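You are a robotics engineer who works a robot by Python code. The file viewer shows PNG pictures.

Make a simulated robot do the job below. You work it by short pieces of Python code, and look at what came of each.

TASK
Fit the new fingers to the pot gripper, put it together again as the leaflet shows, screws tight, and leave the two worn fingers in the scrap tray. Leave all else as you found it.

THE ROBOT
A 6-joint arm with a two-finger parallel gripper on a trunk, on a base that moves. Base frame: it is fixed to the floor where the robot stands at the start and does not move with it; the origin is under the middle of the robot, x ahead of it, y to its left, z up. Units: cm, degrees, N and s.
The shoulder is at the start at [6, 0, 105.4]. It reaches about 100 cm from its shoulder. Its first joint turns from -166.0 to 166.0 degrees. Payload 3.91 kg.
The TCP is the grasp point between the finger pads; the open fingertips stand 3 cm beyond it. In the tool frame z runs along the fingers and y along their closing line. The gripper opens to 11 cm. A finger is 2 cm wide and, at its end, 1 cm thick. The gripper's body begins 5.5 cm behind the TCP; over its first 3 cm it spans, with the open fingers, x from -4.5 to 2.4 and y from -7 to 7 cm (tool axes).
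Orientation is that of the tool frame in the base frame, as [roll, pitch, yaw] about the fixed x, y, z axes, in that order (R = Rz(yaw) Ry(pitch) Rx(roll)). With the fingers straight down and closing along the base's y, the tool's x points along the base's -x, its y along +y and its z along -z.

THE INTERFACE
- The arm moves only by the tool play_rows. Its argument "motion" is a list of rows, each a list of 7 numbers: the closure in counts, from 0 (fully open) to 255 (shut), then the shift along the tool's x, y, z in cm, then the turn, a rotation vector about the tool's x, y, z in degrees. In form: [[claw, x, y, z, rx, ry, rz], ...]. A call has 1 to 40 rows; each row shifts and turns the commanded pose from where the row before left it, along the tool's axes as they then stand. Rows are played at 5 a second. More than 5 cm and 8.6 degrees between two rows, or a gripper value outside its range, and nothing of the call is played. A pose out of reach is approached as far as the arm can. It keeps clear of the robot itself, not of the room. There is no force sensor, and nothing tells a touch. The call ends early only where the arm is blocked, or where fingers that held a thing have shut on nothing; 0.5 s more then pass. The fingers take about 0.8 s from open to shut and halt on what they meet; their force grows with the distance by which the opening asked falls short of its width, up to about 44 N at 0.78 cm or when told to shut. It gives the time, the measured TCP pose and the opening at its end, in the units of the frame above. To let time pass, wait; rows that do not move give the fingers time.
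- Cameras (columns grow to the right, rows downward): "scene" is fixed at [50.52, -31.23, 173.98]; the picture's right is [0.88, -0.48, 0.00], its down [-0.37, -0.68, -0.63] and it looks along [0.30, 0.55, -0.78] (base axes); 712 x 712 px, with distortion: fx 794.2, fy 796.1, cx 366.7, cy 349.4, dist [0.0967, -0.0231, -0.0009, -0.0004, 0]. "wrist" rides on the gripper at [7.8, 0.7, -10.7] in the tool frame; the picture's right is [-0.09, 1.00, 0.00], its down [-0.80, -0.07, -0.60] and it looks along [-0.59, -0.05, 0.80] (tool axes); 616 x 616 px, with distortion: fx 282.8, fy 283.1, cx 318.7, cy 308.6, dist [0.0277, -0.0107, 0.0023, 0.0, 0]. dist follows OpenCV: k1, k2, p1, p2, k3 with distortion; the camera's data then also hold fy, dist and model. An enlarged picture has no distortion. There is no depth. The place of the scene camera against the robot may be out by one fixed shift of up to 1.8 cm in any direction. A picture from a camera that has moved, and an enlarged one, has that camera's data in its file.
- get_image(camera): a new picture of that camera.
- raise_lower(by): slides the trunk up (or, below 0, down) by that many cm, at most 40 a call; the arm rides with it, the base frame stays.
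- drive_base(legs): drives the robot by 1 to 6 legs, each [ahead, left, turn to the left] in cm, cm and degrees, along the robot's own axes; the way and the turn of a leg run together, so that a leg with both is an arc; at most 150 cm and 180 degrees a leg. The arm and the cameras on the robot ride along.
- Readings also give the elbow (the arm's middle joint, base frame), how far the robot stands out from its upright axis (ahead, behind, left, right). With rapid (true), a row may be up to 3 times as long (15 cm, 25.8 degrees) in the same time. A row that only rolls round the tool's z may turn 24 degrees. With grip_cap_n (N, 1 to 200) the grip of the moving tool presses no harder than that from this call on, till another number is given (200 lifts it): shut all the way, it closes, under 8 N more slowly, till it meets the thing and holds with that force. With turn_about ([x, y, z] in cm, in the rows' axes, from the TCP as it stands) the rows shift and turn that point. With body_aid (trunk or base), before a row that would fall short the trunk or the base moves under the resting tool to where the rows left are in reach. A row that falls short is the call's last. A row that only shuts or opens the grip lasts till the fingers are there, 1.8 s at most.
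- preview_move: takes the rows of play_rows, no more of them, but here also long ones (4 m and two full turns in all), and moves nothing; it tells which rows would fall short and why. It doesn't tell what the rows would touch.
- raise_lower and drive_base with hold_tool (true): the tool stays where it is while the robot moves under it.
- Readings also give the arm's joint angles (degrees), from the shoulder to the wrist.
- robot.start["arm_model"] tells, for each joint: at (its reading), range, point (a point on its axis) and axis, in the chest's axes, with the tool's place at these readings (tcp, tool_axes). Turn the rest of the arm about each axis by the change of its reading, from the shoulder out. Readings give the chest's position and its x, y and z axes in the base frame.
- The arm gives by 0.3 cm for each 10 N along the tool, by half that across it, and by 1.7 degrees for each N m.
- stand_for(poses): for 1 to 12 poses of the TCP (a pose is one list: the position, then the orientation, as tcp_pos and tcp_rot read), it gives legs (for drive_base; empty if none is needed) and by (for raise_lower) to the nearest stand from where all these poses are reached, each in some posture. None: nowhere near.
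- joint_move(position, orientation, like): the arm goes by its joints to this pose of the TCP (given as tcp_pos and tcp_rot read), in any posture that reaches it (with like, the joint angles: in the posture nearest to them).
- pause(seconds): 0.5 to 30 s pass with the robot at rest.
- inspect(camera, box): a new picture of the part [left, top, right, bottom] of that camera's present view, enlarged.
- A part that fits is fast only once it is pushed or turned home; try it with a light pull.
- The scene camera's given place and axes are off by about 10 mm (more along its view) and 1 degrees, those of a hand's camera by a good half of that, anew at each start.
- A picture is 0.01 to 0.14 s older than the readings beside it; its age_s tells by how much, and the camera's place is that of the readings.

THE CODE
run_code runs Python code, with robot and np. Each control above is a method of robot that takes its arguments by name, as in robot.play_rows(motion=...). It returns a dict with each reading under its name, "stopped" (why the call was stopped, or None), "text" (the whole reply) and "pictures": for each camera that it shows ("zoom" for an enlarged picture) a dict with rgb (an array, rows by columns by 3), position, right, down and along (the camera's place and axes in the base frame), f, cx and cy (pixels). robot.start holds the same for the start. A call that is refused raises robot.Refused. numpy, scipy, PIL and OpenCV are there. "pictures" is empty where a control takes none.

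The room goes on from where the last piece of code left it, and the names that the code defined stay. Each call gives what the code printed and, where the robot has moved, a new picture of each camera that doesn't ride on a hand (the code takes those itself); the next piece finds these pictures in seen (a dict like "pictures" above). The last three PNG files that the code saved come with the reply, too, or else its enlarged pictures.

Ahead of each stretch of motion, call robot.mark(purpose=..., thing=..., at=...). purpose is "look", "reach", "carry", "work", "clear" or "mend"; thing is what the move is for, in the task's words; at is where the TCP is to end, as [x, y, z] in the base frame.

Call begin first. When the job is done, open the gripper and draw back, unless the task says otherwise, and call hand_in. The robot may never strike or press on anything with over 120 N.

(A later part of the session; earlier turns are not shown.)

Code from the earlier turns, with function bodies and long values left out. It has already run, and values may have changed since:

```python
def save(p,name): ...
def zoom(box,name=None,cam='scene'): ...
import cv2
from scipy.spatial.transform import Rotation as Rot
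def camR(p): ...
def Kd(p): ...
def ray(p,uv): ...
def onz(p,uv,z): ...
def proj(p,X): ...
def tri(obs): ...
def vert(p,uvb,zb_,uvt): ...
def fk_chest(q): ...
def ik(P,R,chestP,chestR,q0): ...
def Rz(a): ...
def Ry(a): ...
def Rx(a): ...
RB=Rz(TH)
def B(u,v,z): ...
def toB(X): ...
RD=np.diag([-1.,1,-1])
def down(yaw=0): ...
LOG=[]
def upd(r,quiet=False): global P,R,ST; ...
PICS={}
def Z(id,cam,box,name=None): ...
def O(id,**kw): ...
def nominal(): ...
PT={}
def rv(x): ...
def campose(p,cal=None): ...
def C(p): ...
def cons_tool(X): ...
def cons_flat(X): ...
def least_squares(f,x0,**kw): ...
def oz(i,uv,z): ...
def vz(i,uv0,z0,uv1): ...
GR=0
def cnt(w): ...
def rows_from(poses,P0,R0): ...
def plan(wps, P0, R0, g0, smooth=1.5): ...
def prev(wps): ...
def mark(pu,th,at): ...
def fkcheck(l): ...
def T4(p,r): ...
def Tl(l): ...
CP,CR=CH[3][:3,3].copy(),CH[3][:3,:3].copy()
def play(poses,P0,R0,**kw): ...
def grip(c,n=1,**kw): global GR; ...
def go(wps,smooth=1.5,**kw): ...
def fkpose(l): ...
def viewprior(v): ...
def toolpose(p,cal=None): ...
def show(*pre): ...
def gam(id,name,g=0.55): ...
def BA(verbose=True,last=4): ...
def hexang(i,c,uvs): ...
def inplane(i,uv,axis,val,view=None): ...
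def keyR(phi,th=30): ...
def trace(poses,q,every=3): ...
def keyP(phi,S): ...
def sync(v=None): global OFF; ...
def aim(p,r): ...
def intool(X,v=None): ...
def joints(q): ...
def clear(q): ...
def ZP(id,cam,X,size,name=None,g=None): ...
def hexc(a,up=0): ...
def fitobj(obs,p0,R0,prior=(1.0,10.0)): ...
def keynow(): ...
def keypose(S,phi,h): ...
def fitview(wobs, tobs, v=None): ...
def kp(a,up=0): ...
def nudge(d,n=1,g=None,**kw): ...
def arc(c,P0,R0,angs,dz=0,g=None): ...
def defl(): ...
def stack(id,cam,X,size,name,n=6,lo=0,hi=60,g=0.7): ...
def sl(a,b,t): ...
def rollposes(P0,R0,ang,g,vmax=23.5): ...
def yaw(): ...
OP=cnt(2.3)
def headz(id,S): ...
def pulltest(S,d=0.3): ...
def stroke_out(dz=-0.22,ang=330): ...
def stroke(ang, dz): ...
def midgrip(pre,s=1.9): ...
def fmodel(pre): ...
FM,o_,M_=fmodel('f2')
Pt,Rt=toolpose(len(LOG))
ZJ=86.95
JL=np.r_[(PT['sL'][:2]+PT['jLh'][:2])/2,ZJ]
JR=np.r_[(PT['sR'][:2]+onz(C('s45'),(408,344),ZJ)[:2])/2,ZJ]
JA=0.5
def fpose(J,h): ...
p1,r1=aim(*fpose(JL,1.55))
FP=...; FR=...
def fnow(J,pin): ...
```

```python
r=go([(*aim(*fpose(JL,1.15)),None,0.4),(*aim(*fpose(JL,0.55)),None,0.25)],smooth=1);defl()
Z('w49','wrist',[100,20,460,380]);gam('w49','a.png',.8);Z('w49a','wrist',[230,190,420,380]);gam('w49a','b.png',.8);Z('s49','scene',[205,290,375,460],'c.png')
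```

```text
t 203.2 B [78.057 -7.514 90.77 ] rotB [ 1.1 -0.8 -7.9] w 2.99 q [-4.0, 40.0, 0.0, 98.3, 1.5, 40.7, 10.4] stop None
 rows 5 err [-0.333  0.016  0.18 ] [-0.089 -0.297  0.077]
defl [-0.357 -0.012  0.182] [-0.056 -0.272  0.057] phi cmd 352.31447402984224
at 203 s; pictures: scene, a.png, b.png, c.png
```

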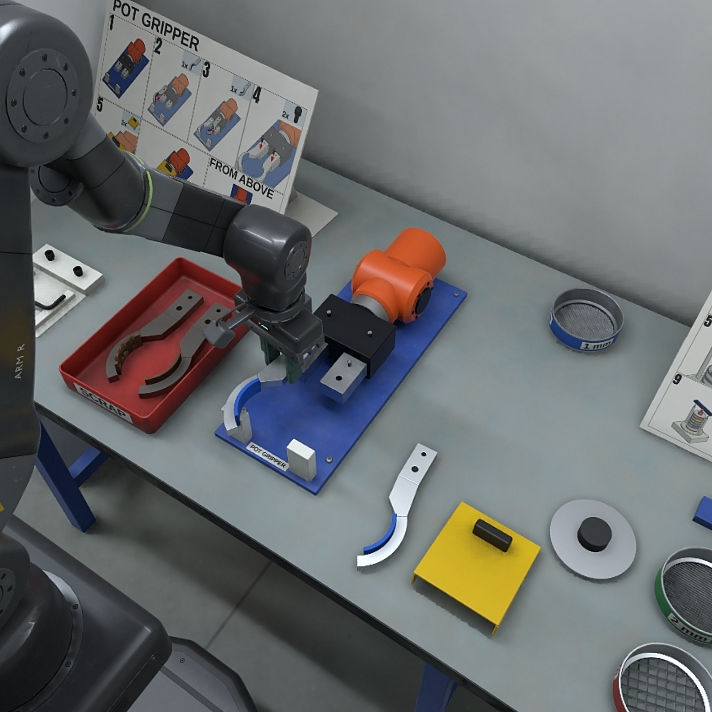

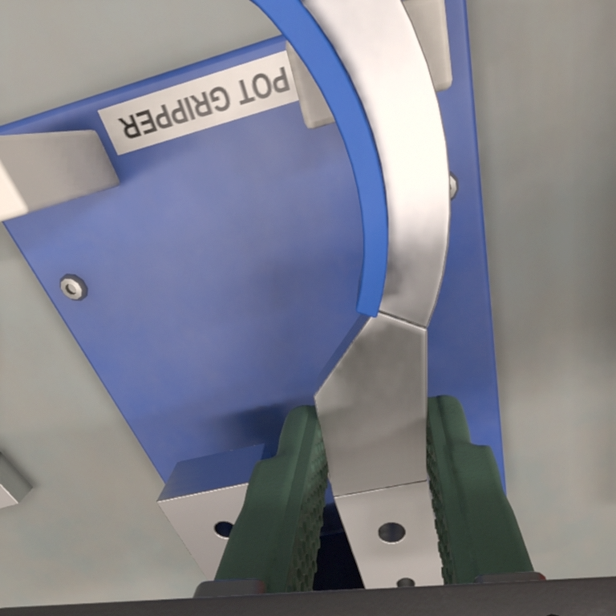

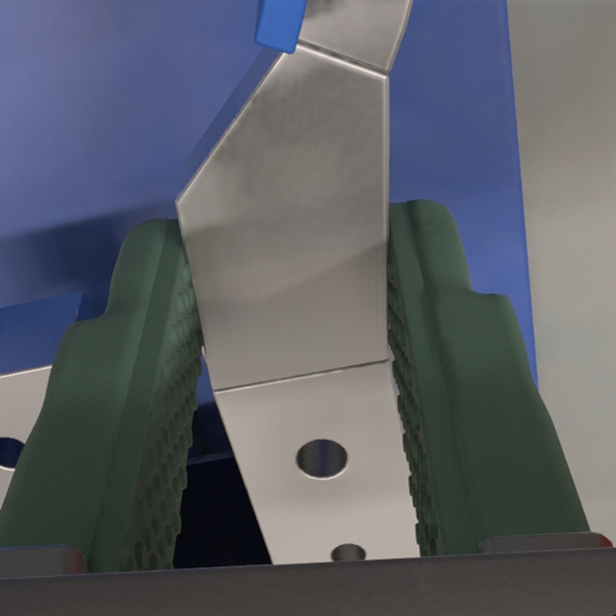

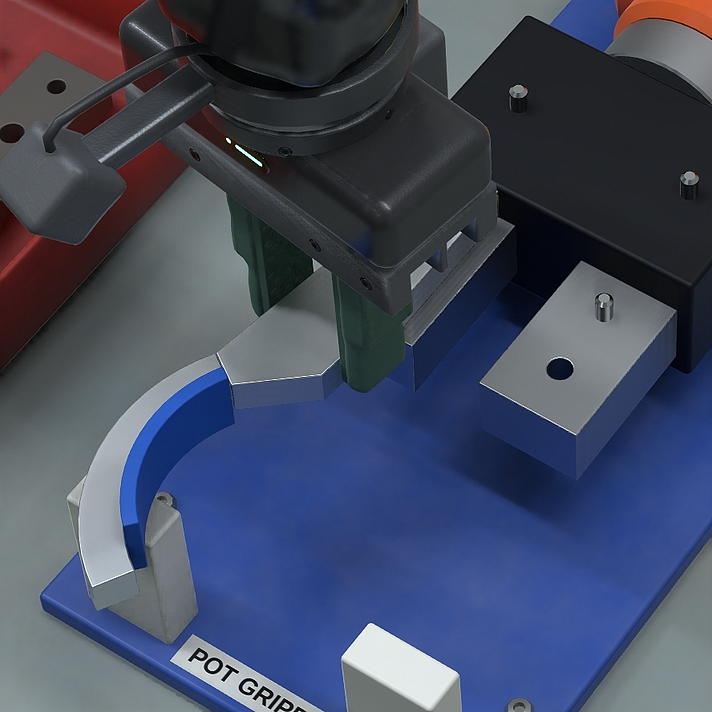

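```python
def fp(n): return FP+FR@FM[n]
fitview([('w49','labRF',(97,111)),('w49','labRB',(117,155)),('w49','scrFR',(71,287.5)),('w49','jRfO',(158,501))],[('s49',PT['T_s1'],(366.5,284.5)),('s49',PT['T_s2'],(315.5,245.5)),('s49',PT['T_s3'],(195,154.5)),('s49',PT['T_led'],(228.5,140.5)),('s49',fp('tipO'),(91,587)),('s49',fp('tipI'),(133,570)),('s49',fp('kink'),(321,375))])
fnow(JL,'oLp')
```

```text
res [ 1.  -0.9  0.6  0.3 -0.7  0.7 -0.4  0.4 -0.6 -0.5 -0.5  0.2 -0.2  0.8
  0.   0.7  1.2 -0.7  0.4 -0.2 -0.6 -0.9] [ 0.023  0.012  0.001 -0.026  0.014  0.043]
off [-0.264 -0.033  0.128] [-0.056 -0.212  0.012]
hole [-0.082  0.007  0.534] pin [-0.07  -0.02   0.537] rot [ 0.071 -0.097  0.139]
at 203 s; pictures: none, as the robot has not moved
```

```python
r=nudge(B(0.06,0,-0.68),3);defl()
Z('w50','wrist',[100,20,460,380]);gam('w50','a.png',.8);Z('s50','scene',[205,290,375,460],'c.png')
```

```text
t 204.0 B [78.293 -7.562 90.25 ] rotB [ 1.1 -0.3 -7.9] w 2.99 q [-3.9, 40.9, 0.0, 97.8, 1.4, 40.8, 10.4] stop None
 rows 3 err [-0.157 -0.032  0.34 ] [-0.02   0.198  0.077]
defl [-0.267  0.016  0.413] [-0.158  0.173  0.041] phi cmd 352.31447402984224
at 204 s; pictures: scene, a.png, c.png
```

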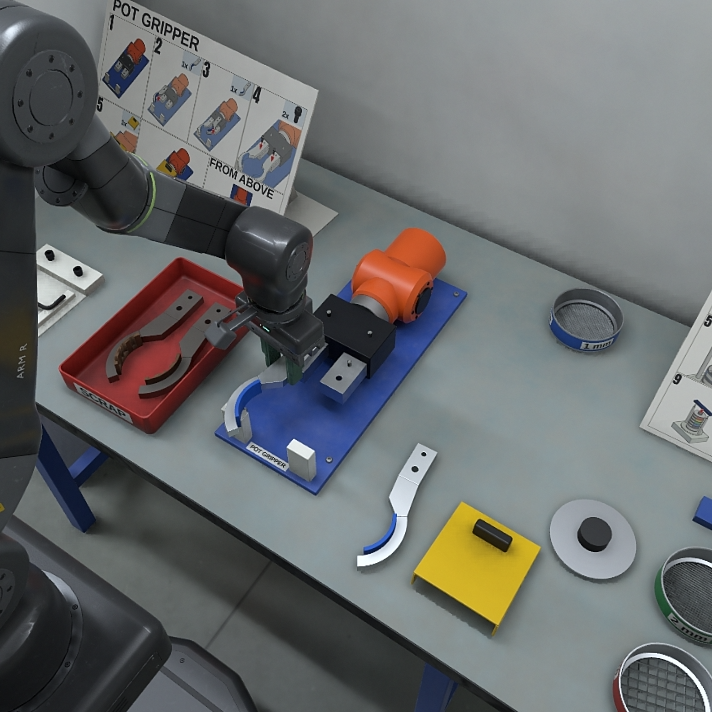

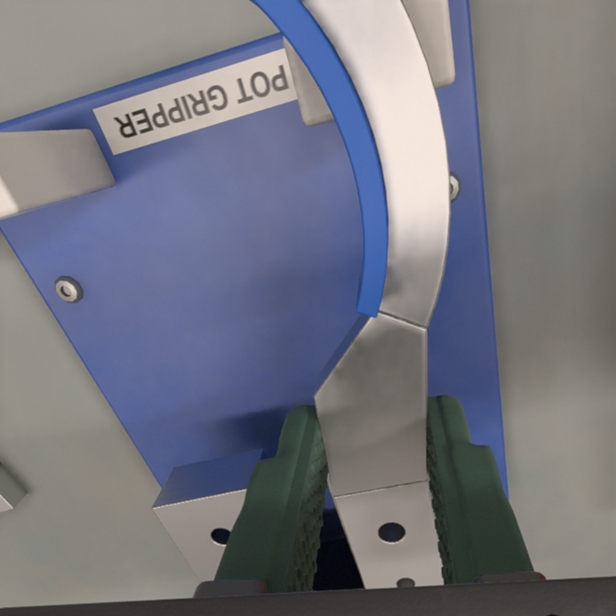

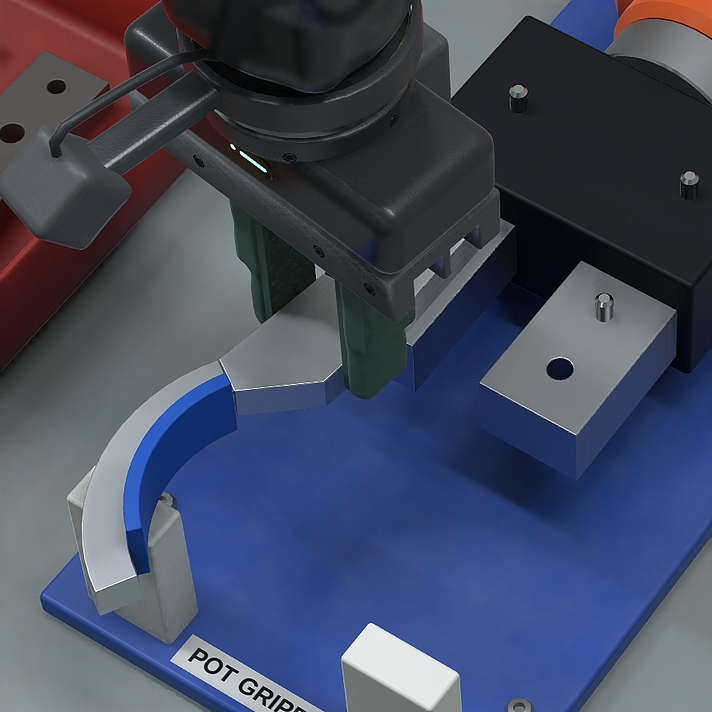

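```python
fitview([('w50','labRF',(93,109)),('w50','labRB',(112,155)),('w50','scrFR',(66,289.5)),('w50','jRfO',(153,508))],[('s50',PT['T_s1'],(370,290)),('s50',PT['T_s2'],(319,251.5)),('s50',PT['T_s3'],(199,161.5)),('s50',PT['T_led'],(233.5,147)),('s50',fp('tipO'),(95,593)),('s50',fp('tipI'),(137,575)),('s50',fp('kink'),(324,381))])
fnow(JL,'oLp');print(proj(C('s50'),[PT['oLtipO'],PT['oLtipI'],PT['oLkink']]))
```

```text
res [ 0.1 -0.3  1.1 -0.1 -0.8  0.8 -0.3 -0.1 -0.2 -0.1  0.   0.3  0.3  0.4
 -0.3  0.6  0.9 -1.6 -0.   0.1 -0.7 -0.2] [-0.049 -0.066 -0.026  0.003 -0.008  0.008]
off [-0.235 -0.045  0.351] [-0.116  0.202  0.057]
hole [-0.006 -0.005  0.053] pin [ 0.006 -0.03   0.037] rot [0.013 0.318 0.184]
[[ 98.325 594.18 ]
 [140.525 577.248]
 [324.668 382.975]]
at 204 s; pictures: none, as the robot has not moved
```

```python
mark('clear','new left finger',CP+[0,0,3])
grip(cnt(4.3))
Z('w51','wrist',[100,20,460,380]);gam('w51','c.png',.8)
g1,y1=midgrip('f1',1.55)
OFF=(B(-0.23,-0.05,0.15),np.eye(3))
p1,r1=aim(g1+[0,0,1.95],down(y1));mark('reach','new right finger',p1)
r=go([(CP+[0,0,3],None,None,2),(B(76.3,-22,93),sl(CR,r1,.7),cnt(4.6),4.5),(p1+B(0,0,5),r1,None,4),(p1+[0,0,2],r1,None,2),(p1,r1,None,1.2)]);defl()
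Z('w52','wrist',[140,20,500,380]);gam('w52','a.png',.8)
```

```text
t 204.8 B [78.217 -7.555 89.98 ] rotB [ 1.3 -0.5 -7.9] w 4.37 q [-3.9, 41.1, 0.0, 98.1, 1.7, 40.0, 10.1] stop None
t 208.1 B [ 75.01  -28.929  83.13 ] rotB [ 0.2 -0.2 11.5] w 4.67 q [22.7, 52.0, 0.0, 92.2, 0.4, 35.6, -34.9] stop None
 rows 12 err [-0.127  0.022  0.028] [ 0.236 -0.156  0.039]
defl [-0.128  0.071  0.021] [ 0.155 -0.257  0.03 ] phi cmd 11.736487304462948
at 208 s; pictures: scene, c.png, a.png
```

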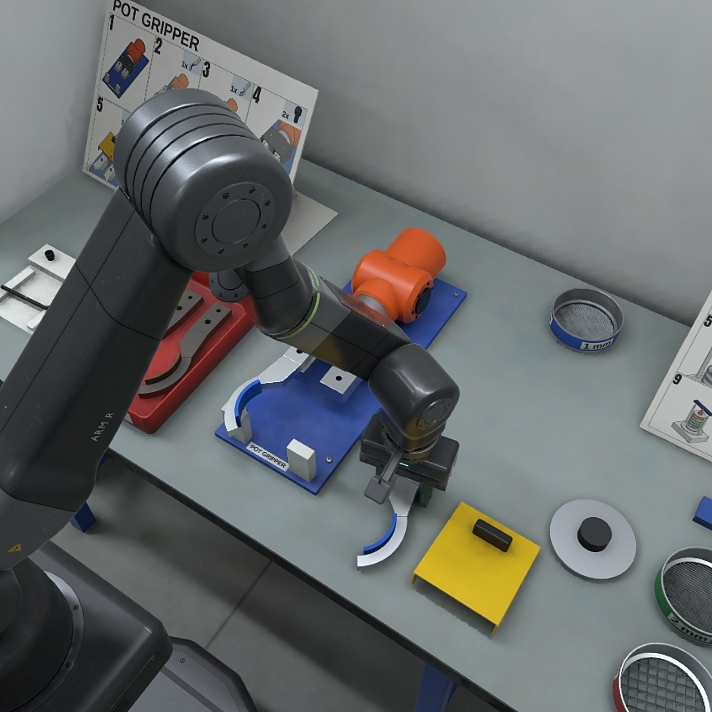

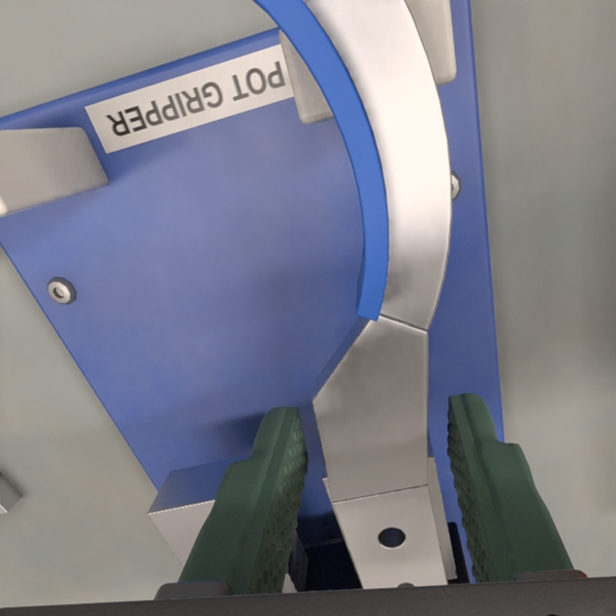

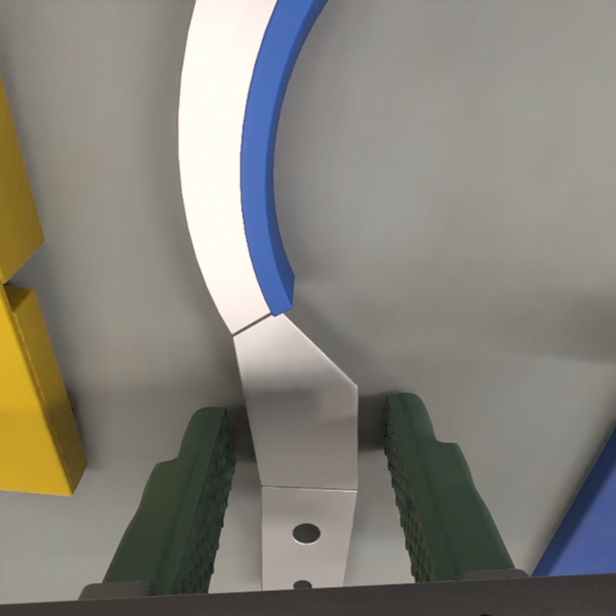

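```python
grip(255);defl()
Z('w53','wrist',[230,190,420,380]);gam('w53','a.png',.8)
```

```text
t 209.1 B [ 75.061 -28.899  83.15 ] rotB [ 0.3 -0.1 11.5] w 2.94 q [22.7, 52.0, 0.0, 92.0, 0.4, 35.9, -34.9] stop None
defl [-0.063  0.034  0.078] [ 0.198 -0.164  0.031] phi cmd 11.736487304462948
at 209 s; pictures: scene, a.png
```

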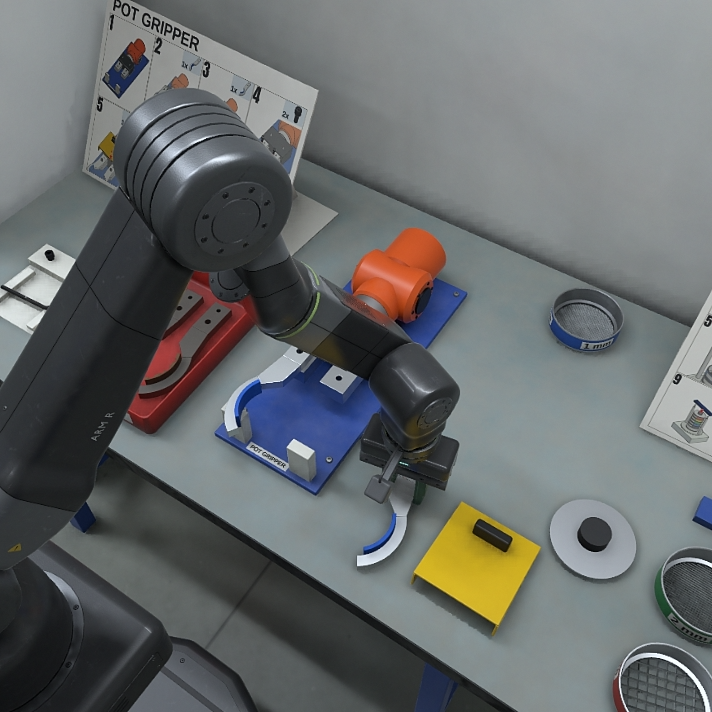

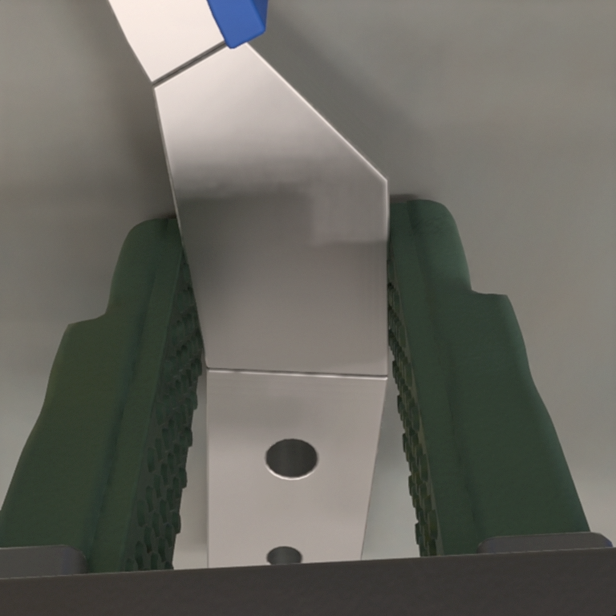

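```python
FM2=FM;FM,o_,M_=fmodel('f1');print(FM)
Pt,Rt=toolpose(len(LOG))
ob=[('h',(291.5,459)),('p',(284.5,557)),('sO',(207,369)),('sI',(387,377)),('kink',(388,181)),('jO',(153,85))]
FP,FR=fitobj([('w53',FM[n],uv) for n,uv in ob],Rt.T@(o_-Pt),Rt.T@M_,prior=(0.15,0.5))
print(FP,Rot.from_matrix(RD@FR).as_euler('xyz',degrees=True))
OFF=(B(-0.22,-0.03,0.14),np.eye(3))
p1,r1=aim(*fpose(JR,1.55));mark('carry','new right finger',fpose(JR,0)[0])
r=go([(CP+[0,0,1],None,None,1),(B(75.6,-26.5,92),None,None,3.5),(p1+B(-0.4,-1.5,1.6),r1,None,3.5),(p1,r1,None,1.0)],smooth=2);defl()
Z('w54','wrist',[180,20,540,380]);gam('w54','a.png',.8);Z('w54a','wrist',[230,190,420,380]);gam('w54a','b.png',.8);Z('s54','scene',[220,300,390,470],'c.png')
```

```text
{'h': array([0., 0., 0.]), 'p': array([ 2.601,  0.   , -0.   ]), 'eI': array([ 3.759,  1.46 , -0.   ]), 'eO': array([ 3.754, -1.463, -0.   ]), 'kink': array([-5.368,  1.056, -0.   ]), 'jO': array([-6.529, -2.205, -0.   ]), 'tipO': array([-15.408,  -0.017,   0.   ]), 'tipI': array([-14.256,   0.645,  -0.   ]), 'sI': array([-1.879,  1.466, -0.   ]), 'sO': array([-1.905, -1.469, -0.   ])}
fit res [-0.1 -0.5 -0.8  0.7  1.  -0.6  0.   0.7  0.  -1.  -0.3  0.8] d [-0.025  0.078 -0.06   0.02   0.35   0.028]
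[-3.246 -0.255  1.791] [-0.2    0.472 -7.882]
t 212.5 B [ 78.525 -14.365  91.54 ] rotB [ 0.  -0.7  8.3] w 2.94 q [4.3, 40.2, 0.0, 95.8, 0.2, 43.2, -13.2] stop None
 rows 11 err [-0.081 -0.04   0.017] [-0.102 -0.222 -0.082]
defl [-0.151 -0.003  0.031] [-0.148 -0.318 -0.011] phi cmd 8.657926286670623
at 212 s; pictures: scene, a.png, b.png, c.png
```

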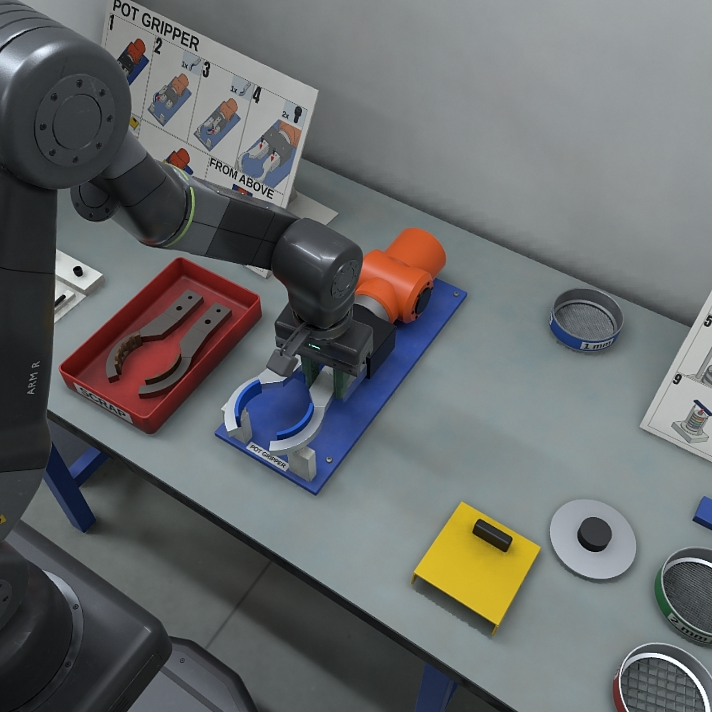

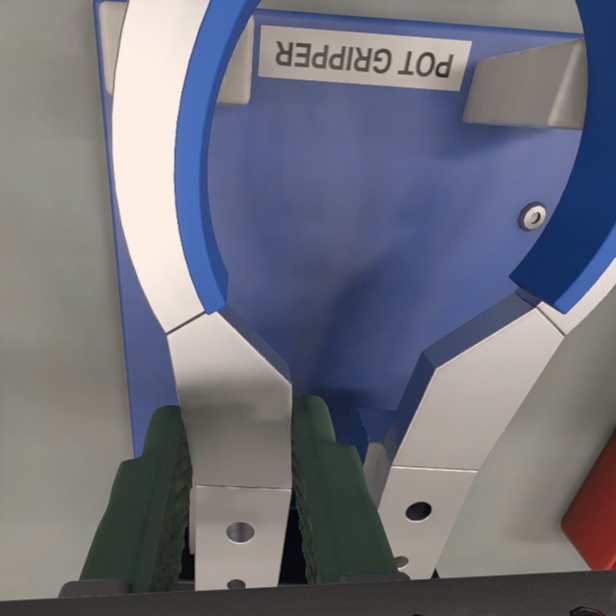

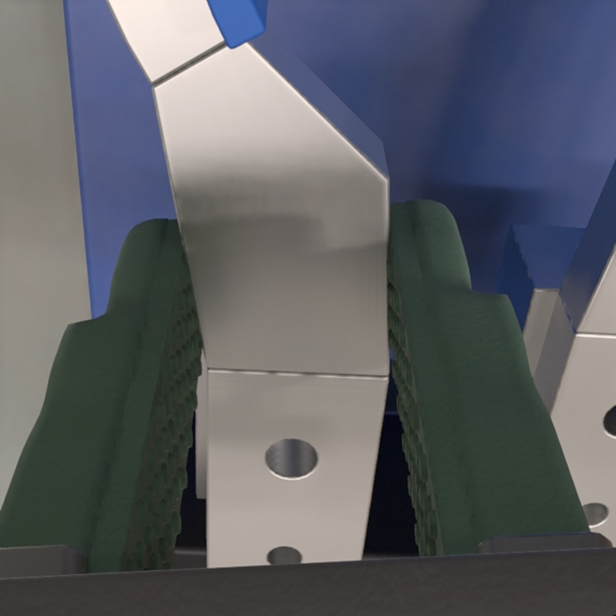

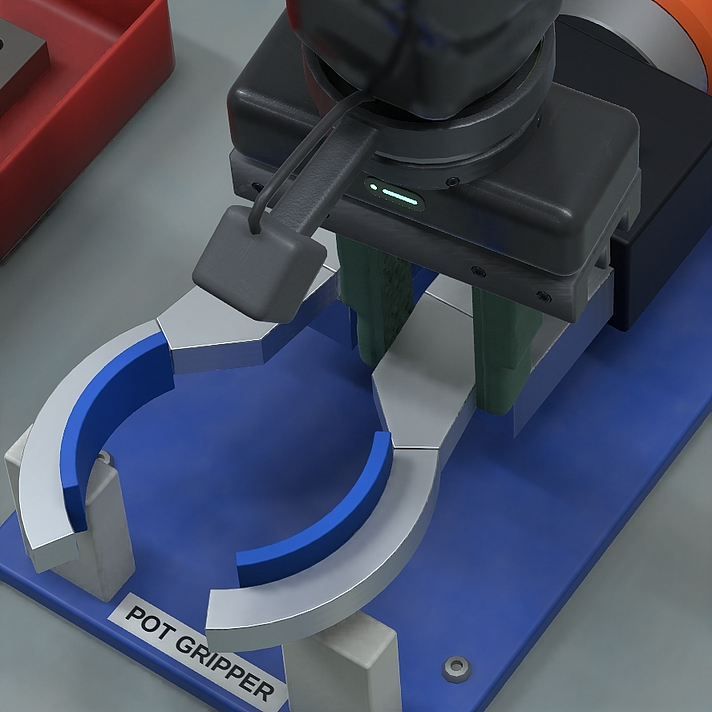

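```python
fitview([('w54','labRF',(260,25)),('w54','labRB',(259,77)),('w54','labLF',(472,41)),('w54','labLB',(460,91)),('w54','scrFL',(535,216)),('w54a','jLfI',(532,289))],[('s54',PT['T_s1'],(544.5,296)),('s54',PT['T_s2'],(478.5,271.5)),('s54',PT['T_led'],(373.5,187)),('s54',PT['T_bar'],(400.5,196.5))])
FP,FR=fitobj([('w54a',FM[n],uv) for n,uv in ob]+[('s54',FM['tipO'],(206,629)),('s54',FM['tipI'],(210,590)),('s54',FM['jO'],(439,448)),('s54',FM['kink'],(372,374))],FP,FR,prior=(0.15,0.7))
fnow(JR,'oRp');print('left hole',oz('w54',(418.5,511),88.35)-toB(JL),oz('s54',(32,549),88.35),toB(PT['oLtipO']))
assert np.linalg.norm((aim(*fpose(JR,1.15))[0]-CP)[:2])<0.3
r=go([(*aim(*fpose(JR,1.15)),None,0.4),(*aim(*fpose(JR,0.55)),None,0.25)],smooth=1);defl()
Z('w55','wrist',[180,20,540,380]);gam('w55','a.png',.8);Z('s55','scene',[220,300,390,470],'c.png')
```

```text
res [ 0.6  0.  -0.4 -0.5 -1.  -0.2 -0.7 -0.6 -0.7  0.2  2.5  0.3 -0.7  0.2
 -0.3 -0.4 -0.1 -0.4 -1.   0.2] [-0.027  0.016  0.021 -0.036  0.013 -0.08 ]
off [-0.128  0.018  0.057] [-0.055 -0.237  0.029]
fit res [ 0.  -0.5 -0.4  1.3  1.3 -0.9 -0.2  0.4 -0.9 -1.6 -0.1  0.7 -0.4 -0.6
  0.9 -0.9 -0.6  0.1  0.2 -0.4] d [-0.021  0.001  0.023  0.074 -0.413  0.1  ]
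hole [0.12  0.052 1.458] pin [0.124 0.064 1.484] rot [ 0.016 -0.65   0.63 ]
left hole [0.029 0.064 1.4  ] [66.222 -7.681 88.35 ] [66.201 -7.845 88.353]
t 213.6 B [ 78.346 -14.382  90.85 ] rotB [ 0.1 -0.5  8.5] w 2.94 q [4.5, 41.0, 0.0, 95.9, 0.5, 42.6, -13.8] stop None
 rows 5 err [-0.161 -0.013  0.197] [-0.009 -0.659  0.249]
defl [-0.329 -0.07   0.278] [ 0.092 -0.698  0.305] phi cmd 8.529450522698257
at 214 s; pictures: scene, a.png, c.png
```

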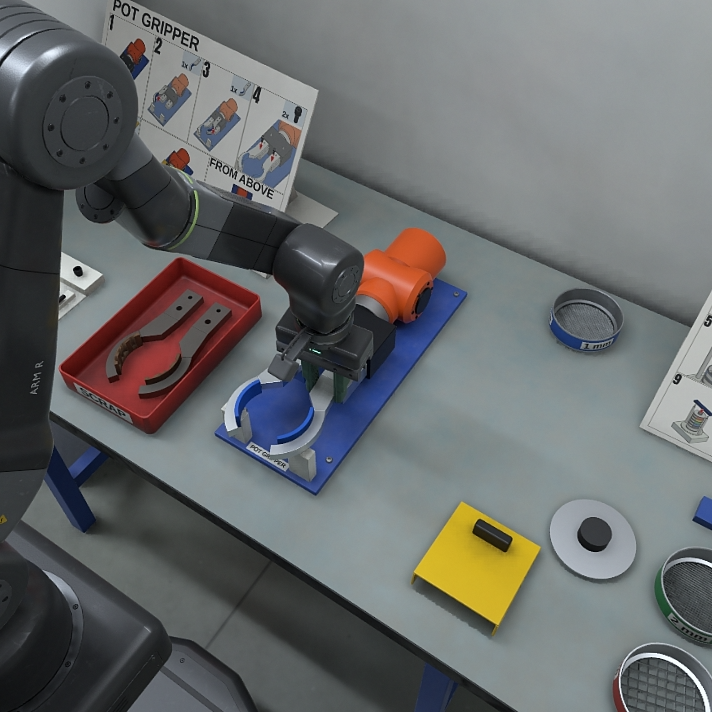

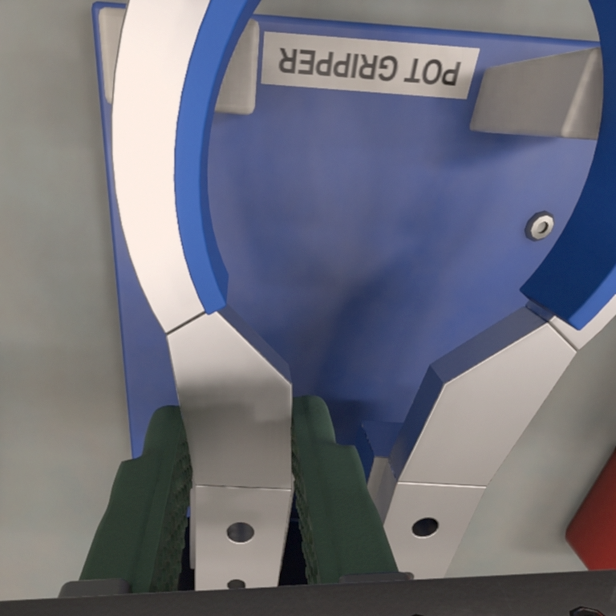

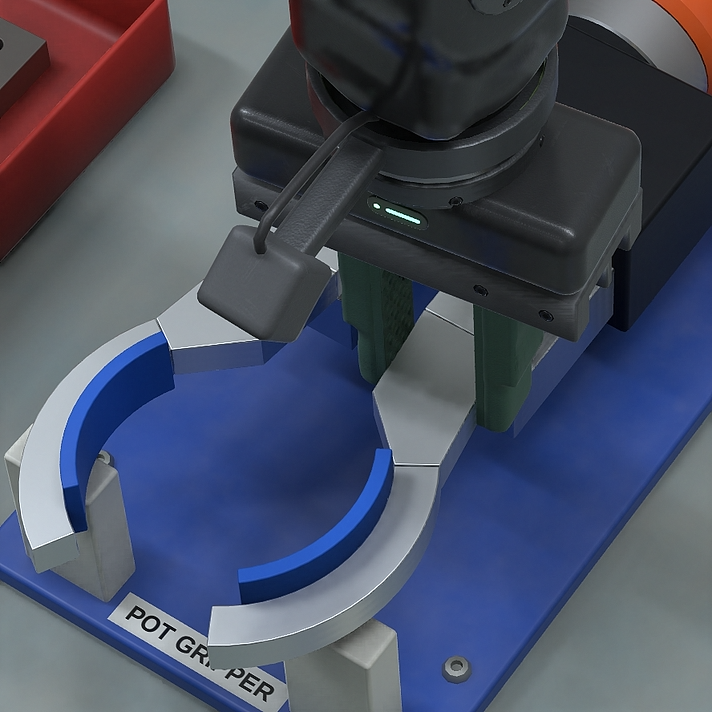

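```python
fitview([('w55','labRF',(263,31)),('w55','labRB',(261,85)),('w55','labLF',(480,48)),('w55','labLB',(467,100)),('w55','scrFL',(542.5,227))],[('s55',PT['T_s1'],(545.5,315)),('s55',PT['T_s2'],(480,290.5)),('s55',PT['T_s4'],(261,205)),('s55',PT['T_led'],(376.5,206)),('s55',PT['T_bar'],(403.5,215.5)),('s55',fp('tipO'),(208,645)),('s55',fp('tipI'),(212,606)),('s55',fp('jO'),(440,466))])
fnow(JR,'oRp')
```

```text
res [ 1.1  0.7  0.9 -0.9 -0.7  0.5 -0.2 -1.2 -0.2 -0.8  0.1  0.2  0.2 -0.5
  0.4  0.9 -0.3 -0.2 -1.2  0.4 -0.5  0.3  0.7  0.1 -1.  -0.4] [ 0.058 -0.02   0.002 -0.041  0.061 -0.005]
off [-0.183 -0.054  0.255] [ 0.134 -0.613  0.261]
hole [-0.044 -0.053  0.77 ] pin [-0.04  -0.036  0.784] rot [ 0.185 -0.378  0.732]
at 214 s; pictures: none, as the robot has not moved
```

```python
p0=CP+B(0.04,0.05,0)
r=play([(p0,CR,GR),(p0+[0,0,-0.15],CR,GR),(p0+[0,0,-0.3],CR,GR)],CP,CR);defl()
Z('w56','wrist',[180,20,540,380]);gam('w56','a.png',.8);Z('s56','scene',[220,300,390,470],'c.png')
def track(i0,i1,uv,h=14,s=25):
    a=cv2.cvtColor(PICS[i0]['rgb'],cv2.COLOR_RGB2GRAY).astype(np.float32);b=cv2.cvtColor(PICS[i1]['rgb'],cv2.COLOR_RGB2GRAY).astype(np.float32)
    t=cv2.getRectSubPix(a,(2*h+1,2*h+1),tuple(map(float,uv)));w=cv2.getRectSubPix(b,(2*(h+s)+1,2*(h+s)+1),tuple(map(float,uv)))
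    m=cv2.matchTemplate(w,t,cv2.TM_CCOEFF_NORMED);y,x=np.unravel_index(m[1:-1,1:-1].argmax(),m[1:-1,1:-1].shape);x+=1;y+=1
    dx=(m[y,x-1]-m[y,x+1])/(2*(m[y,x-1]-2*m[y,x]+m[y,x+1]));dy=(m[y-1,x]-m[y+1,x])/(2*(m[y-1,x]-2*m[y,x]+m[y+1,x]))
    return np.array(uv)+[x+dx-s,y+dy-s]
WO=[('labRF',(263,31)),('labRB',(261,85)),('labLF',(480,48)),('labLB',(467,100)),('scrFL',(542.5,227))]
TO=[(PT['T_s1'],(545.5,315)),(PT['T_s2'],(480,290.5)),(PT['T_led'],(376.5,206)),(fp('tipI'),(212,606)),(fp('jO'),(440,466))]
def auto(w,s): fitview([(w,n,track('w55',w,uv,9)) for n,uv in WO],[(s,X,track('s55',s,uv,9)) for X,uv in TO]);fnow(JR,'oRp')
auto('w56','s56')
```

```text
t 214.5 B [ 78.299 -14.447  90.5  ] rotB [ 0.2 -0.2  8.4] w 2.94 q [4.4, 41.5, 0.0, 95.9, 0.4, 42.4, -13.5] stop None
 rows 3 err [-0.247 -0.128  0.147] [ 0.046 -0.348  0.149]
defl [-0.374 -0.087  0.158] [ 0.056 -0.369  0.169] phi cmd 8.529450522698257
res [ 1.1  0.8  1.1 -0.8 -0.8  0.3 -0.3 -1.4 -0.3 -0.8 -0.1  0.7  0.  -0.
 -0.3  0.2  0.4  0.3 -1.5 -0.1] [ 0.025  0.047 -0.012 -0.005  0.049 -0.02 ]
off [-0.203 -0.07   0.12 ] [ 0.072 -0.332  0.138]
hole [-0.032 -0.027  0.319] pin [-0.028 -0.016  0.321] rot [ 0.126 -0.096  0.609]
at 214 s; pictures: scene, a.png, c.png
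```

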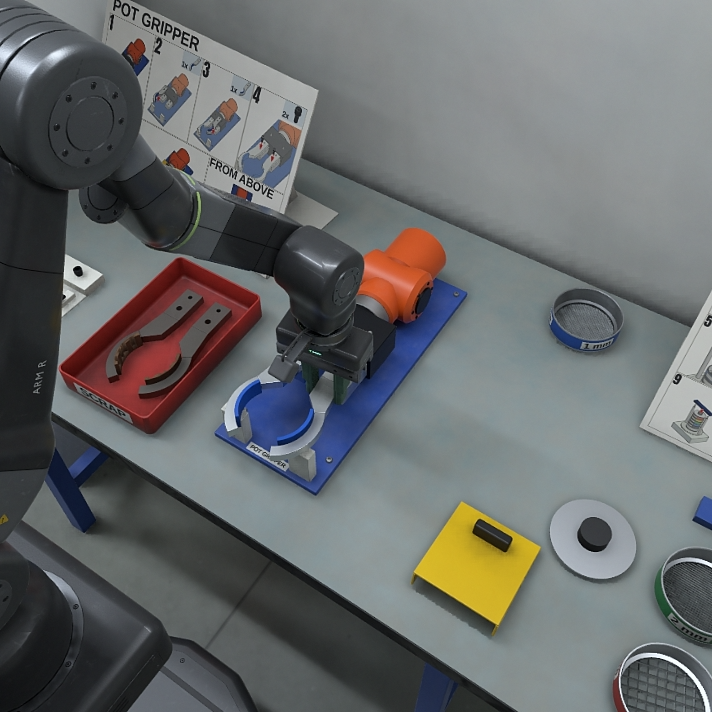

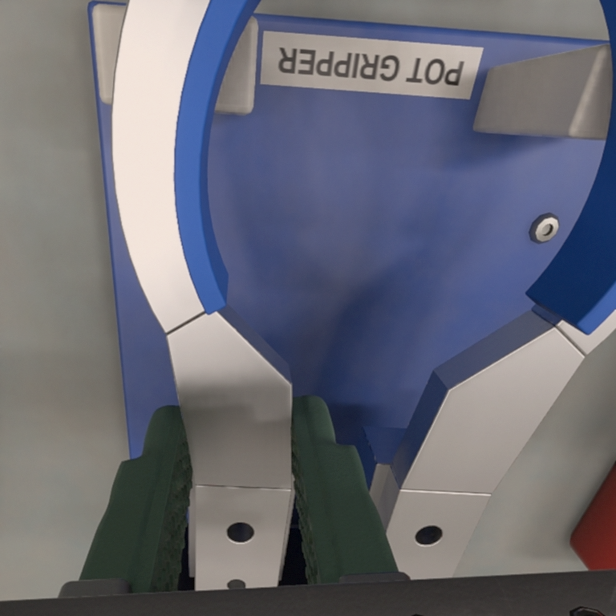

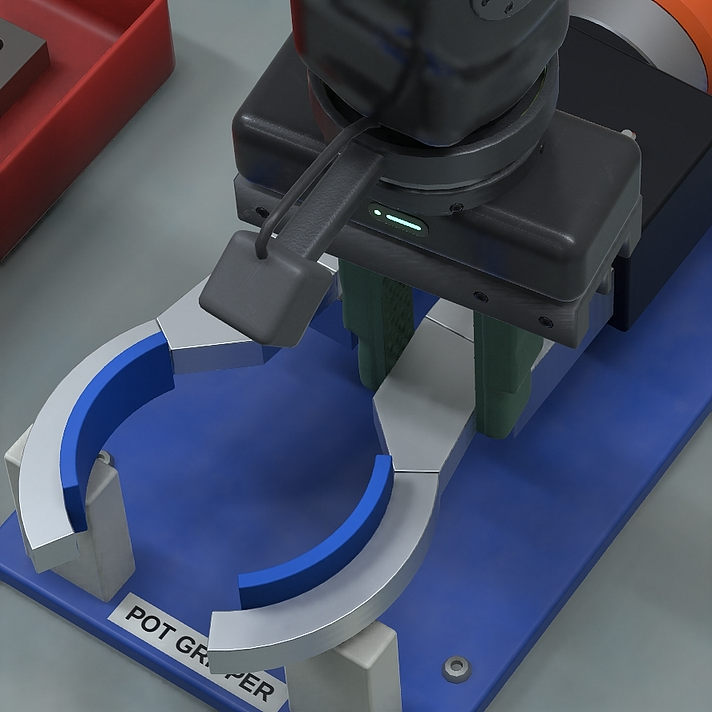

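```python
r=nudge(B(0.02,0.02,-0.45),2);defl()
Z('w57','wrist',[180,20,540,380]);gam('w57','a.png',.8);Z('s57','scene',[220,300,390,470],'c.png');auto('w57','s57')
```

```text
t 215.0 B [ 78.412 -14.429  90.19 ] rotB [ 0.1 -0.1  8.4] w 2.94 q [4.3, 42.0, 0.0, 95.9, 0.2, 42.0, -13.2] stop None
 rows 2 err [-0.155 -0.129  0.287] [-0.067 -0.263  0.149]
defl [-0.378 -0.074  0.255] [-0.07  -0.279  0.116] phi cmd 8.529450522698257
res [ 1.2  0.8  1.7 -0.8 -0.9  0.2 -0.4 -1.5 -0.2 -0.6 -0.3  0.6 -0.1 -0.1
 -0.7  0.1  0.3  0.3 -1.3  0. ] [ 0.021  0.09  -0.036 -0.039  0.055 -0.012]
off [-0.186 -0.027  0.209] [-0.029 -0.195  0.104]
hole [ 0.001  0.031 -0.05 ] pin [ 0.005  0.04  -0.055] rot [0.026 0.042 0.575]
at 215 s; pictures: scene, a.png, c.png
```

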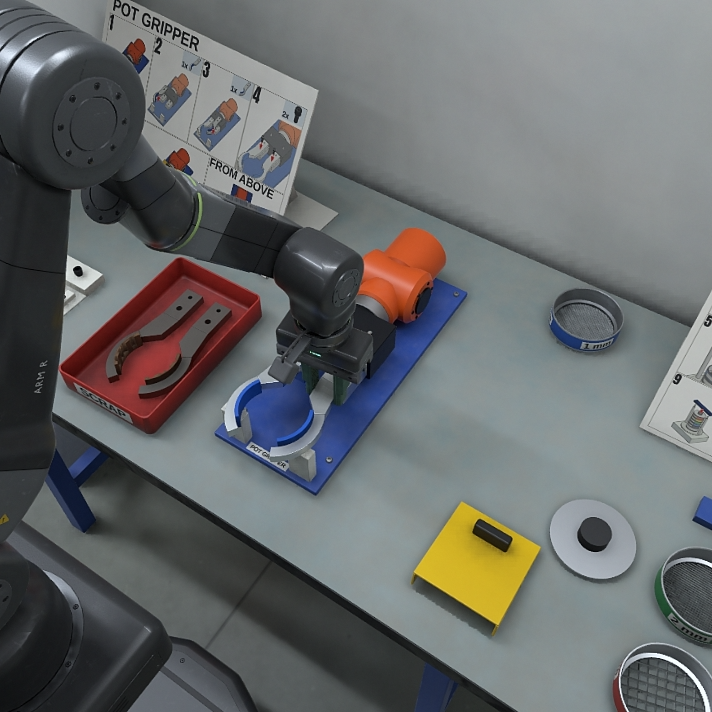

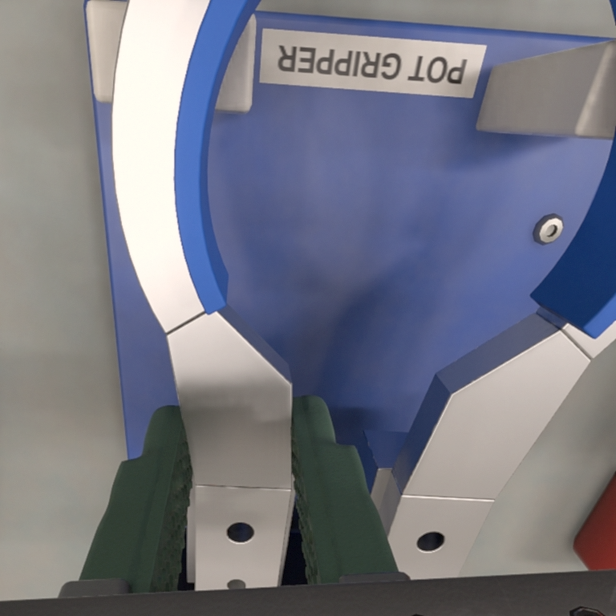

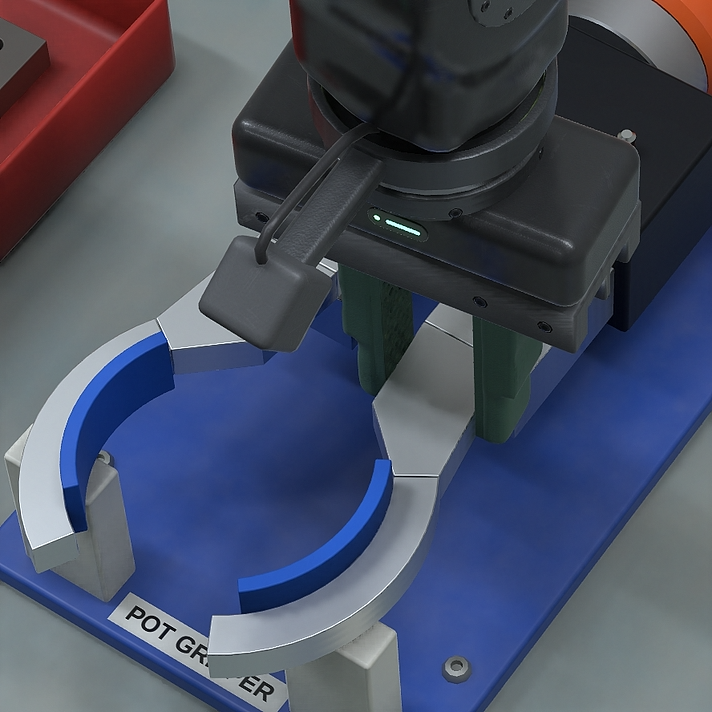

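```python
mark('clear','new right finger',CP+[0,0,3])
grip(cnt(4.3))
Z('w58','wrist',[180,20,540,380]);gam('w58','c.png',.8)
HR=onz(C('w38a'),(296,466),82.75);print(toB(HR),toB(PT['hR']))
mark('reach','screw',PT['hR']+[0,0,3.5])
OFF=(B(-0.27,0.05,0.07),np.eye(3))
p1,r1=aim(PT['hR']+[0,0,1.2+2.25+1.5],down(70))
r=go([(CP+[0,0,3.3],None,None,2),(B(78.7,8,94),sl(CR,r1,.5),OP,4.5),(p1+B(0,-1.5,3),r1,None,4.5),(p1,r1,None,1.5)]);defl()
Z('w59','wrist',[200,140,440,380]);gam('w59','a.png',.7);Z('s59','scene',[10,215,120,325]);gam('s59','b.png',.7)
```

```text
t 215.8 B [ 78.367 -14.28   89.96 ] rotB [ 0.1 -0.1  8.4] w 4.34 q [4.3, 42.1, 0.0, 96.0, 0.2, 41.8, -13.2] stop None
[78.856 33.028 82.75 ] [78.884 33.088 81.568]
t 220.1 B [78.775 32.884 86.46 ] rotB [ 0.  -0.1 70. ] w 2.43 q [-46.0, 56.3, 0.0, 72.4, 0.1, 51.1, -24.4] stop None
 rows 16 err [-0.379 -0.154  0.012] [ 0.094 -0.034 -0.   ]
defl [-0.486 -0.053  0.023] [ 0.085 -0.075 -0.047] phi cmd 70.27543578144403
at 220 s; pictures: scene, c.png, a.png, b.png
```

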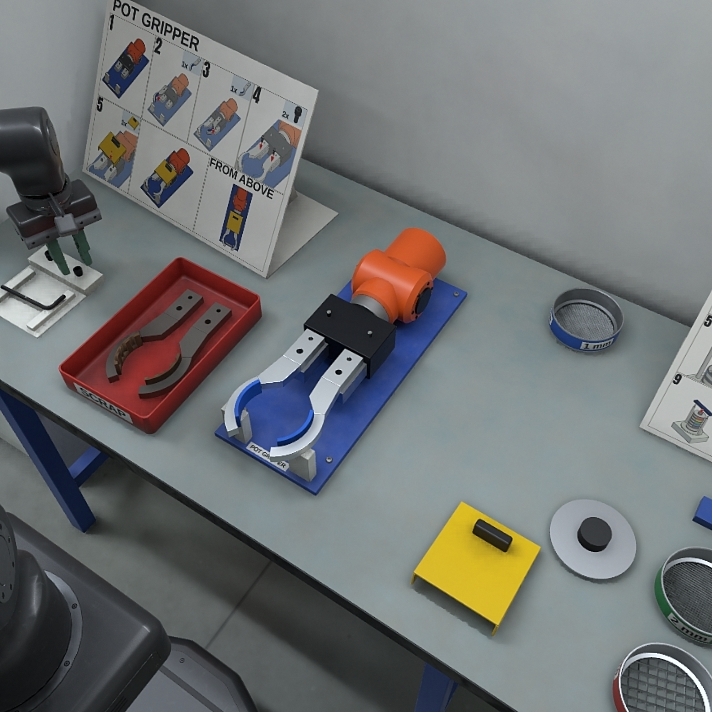

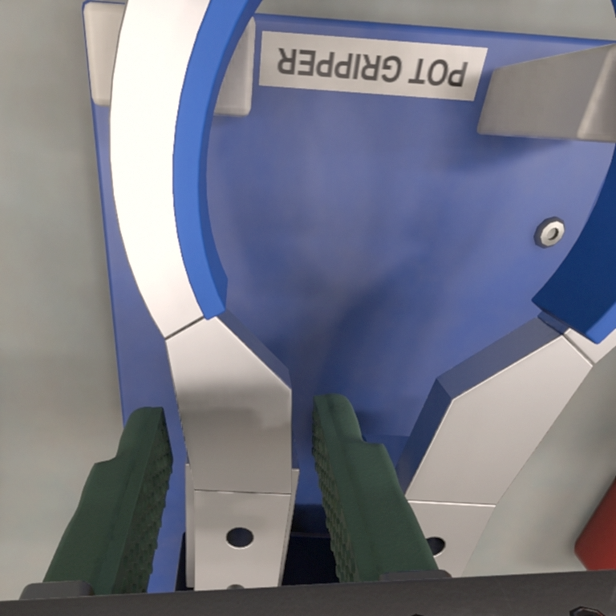

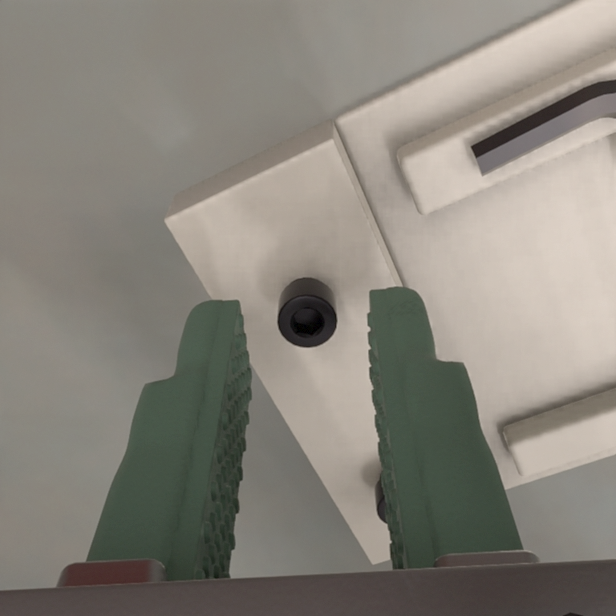

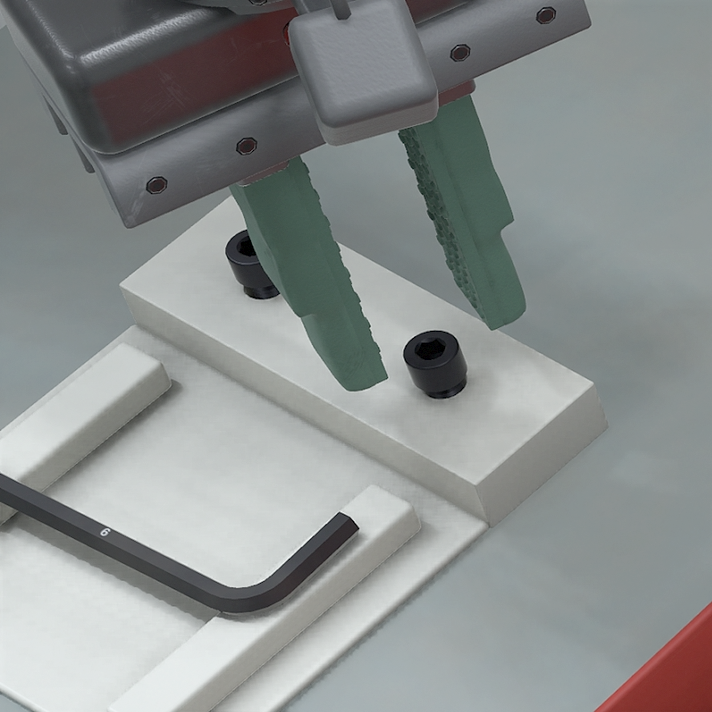

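```python
fitview([('w59','bRB',(164,220)),('w59','bRF',(332,138)),('w59','bLB',(373,565))],[('s59',PT['T_s4'],(156.5,185.5)),('s59',PT['T_s3'],(246.5,146)),('s59',PT['T_s2'],(460.5,52.5)),('s59',PT['T_s1'],(546.5,15))])
HR,e=tri([(C('w59'),(307,321)),(C('s59'),(431,348))]);print(toB(HR),e,intool(HR))
p1,_=aim(HR+[0,0,2.3],down(70));r1=down(70);assert np.linalg.norm((p1-CP)[:2])<0.4
r=play(plan([(p1,r1,None,0.6)],CP,CR,GR,1)+[(p1,r1,255)],CP,CR);defl()
mark('carry','screw',JL+[0,0,5.1])
r=go([(CP+[0,0,2.6],None,None,0.9)],smooth=1)
Z('w60a','wrist',[280,220,360,300]);gam('w60a','a.png');Z('s60','scene',[10,205,120,315]);gam('s60','b.png',.7);Z('s60f','scene',[280,322,360,402]);gam('s60f','c.png',1)
```

```text
res [ 0.2  0.5  1.2 -0.1 -0.4 -0.4  0.2 -0.5  0.2 -0.1 -0.7  0.4 -0.9  0.5] [ 0.026  0.054 -0.02  -0.04  -0.007  0.009]
off [-0.34  -0.057  0.011] [ 0.171 -0.015 -0.048]
[78.814 32.946 82.914] [0.007, 0.007] [ 0.044 -0.014  3.544]
t 221.7 B [78.763 32.925 85.33 ] rotB [ 0.  0. 70.] w 1.18 q [-46.0, 57.4, 0.0, 72.3, 0.1, 50.1, -24.4] stop None
 rows 5 err [-0.39  -0.078  0.127] [ 0.  0. -0.]
defl [-0.439  0.026  0.195] [ 0.081 -0.076 -0.049] phi cmd 70.27543578144402
t 222.9 B [78.926 32.973 87.93 ] rotB [ 0.  0. 70.] w 1.17 q [-46.0, 54.9, 0.0, 72.1, 0.1, 52.8, -24.4] stop None
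 rows 4 err [-0.228 -0.029  0.127] [ 0.  0. -0.]
at 223 s; pictures: scene, a.png, b.png, c.png
```

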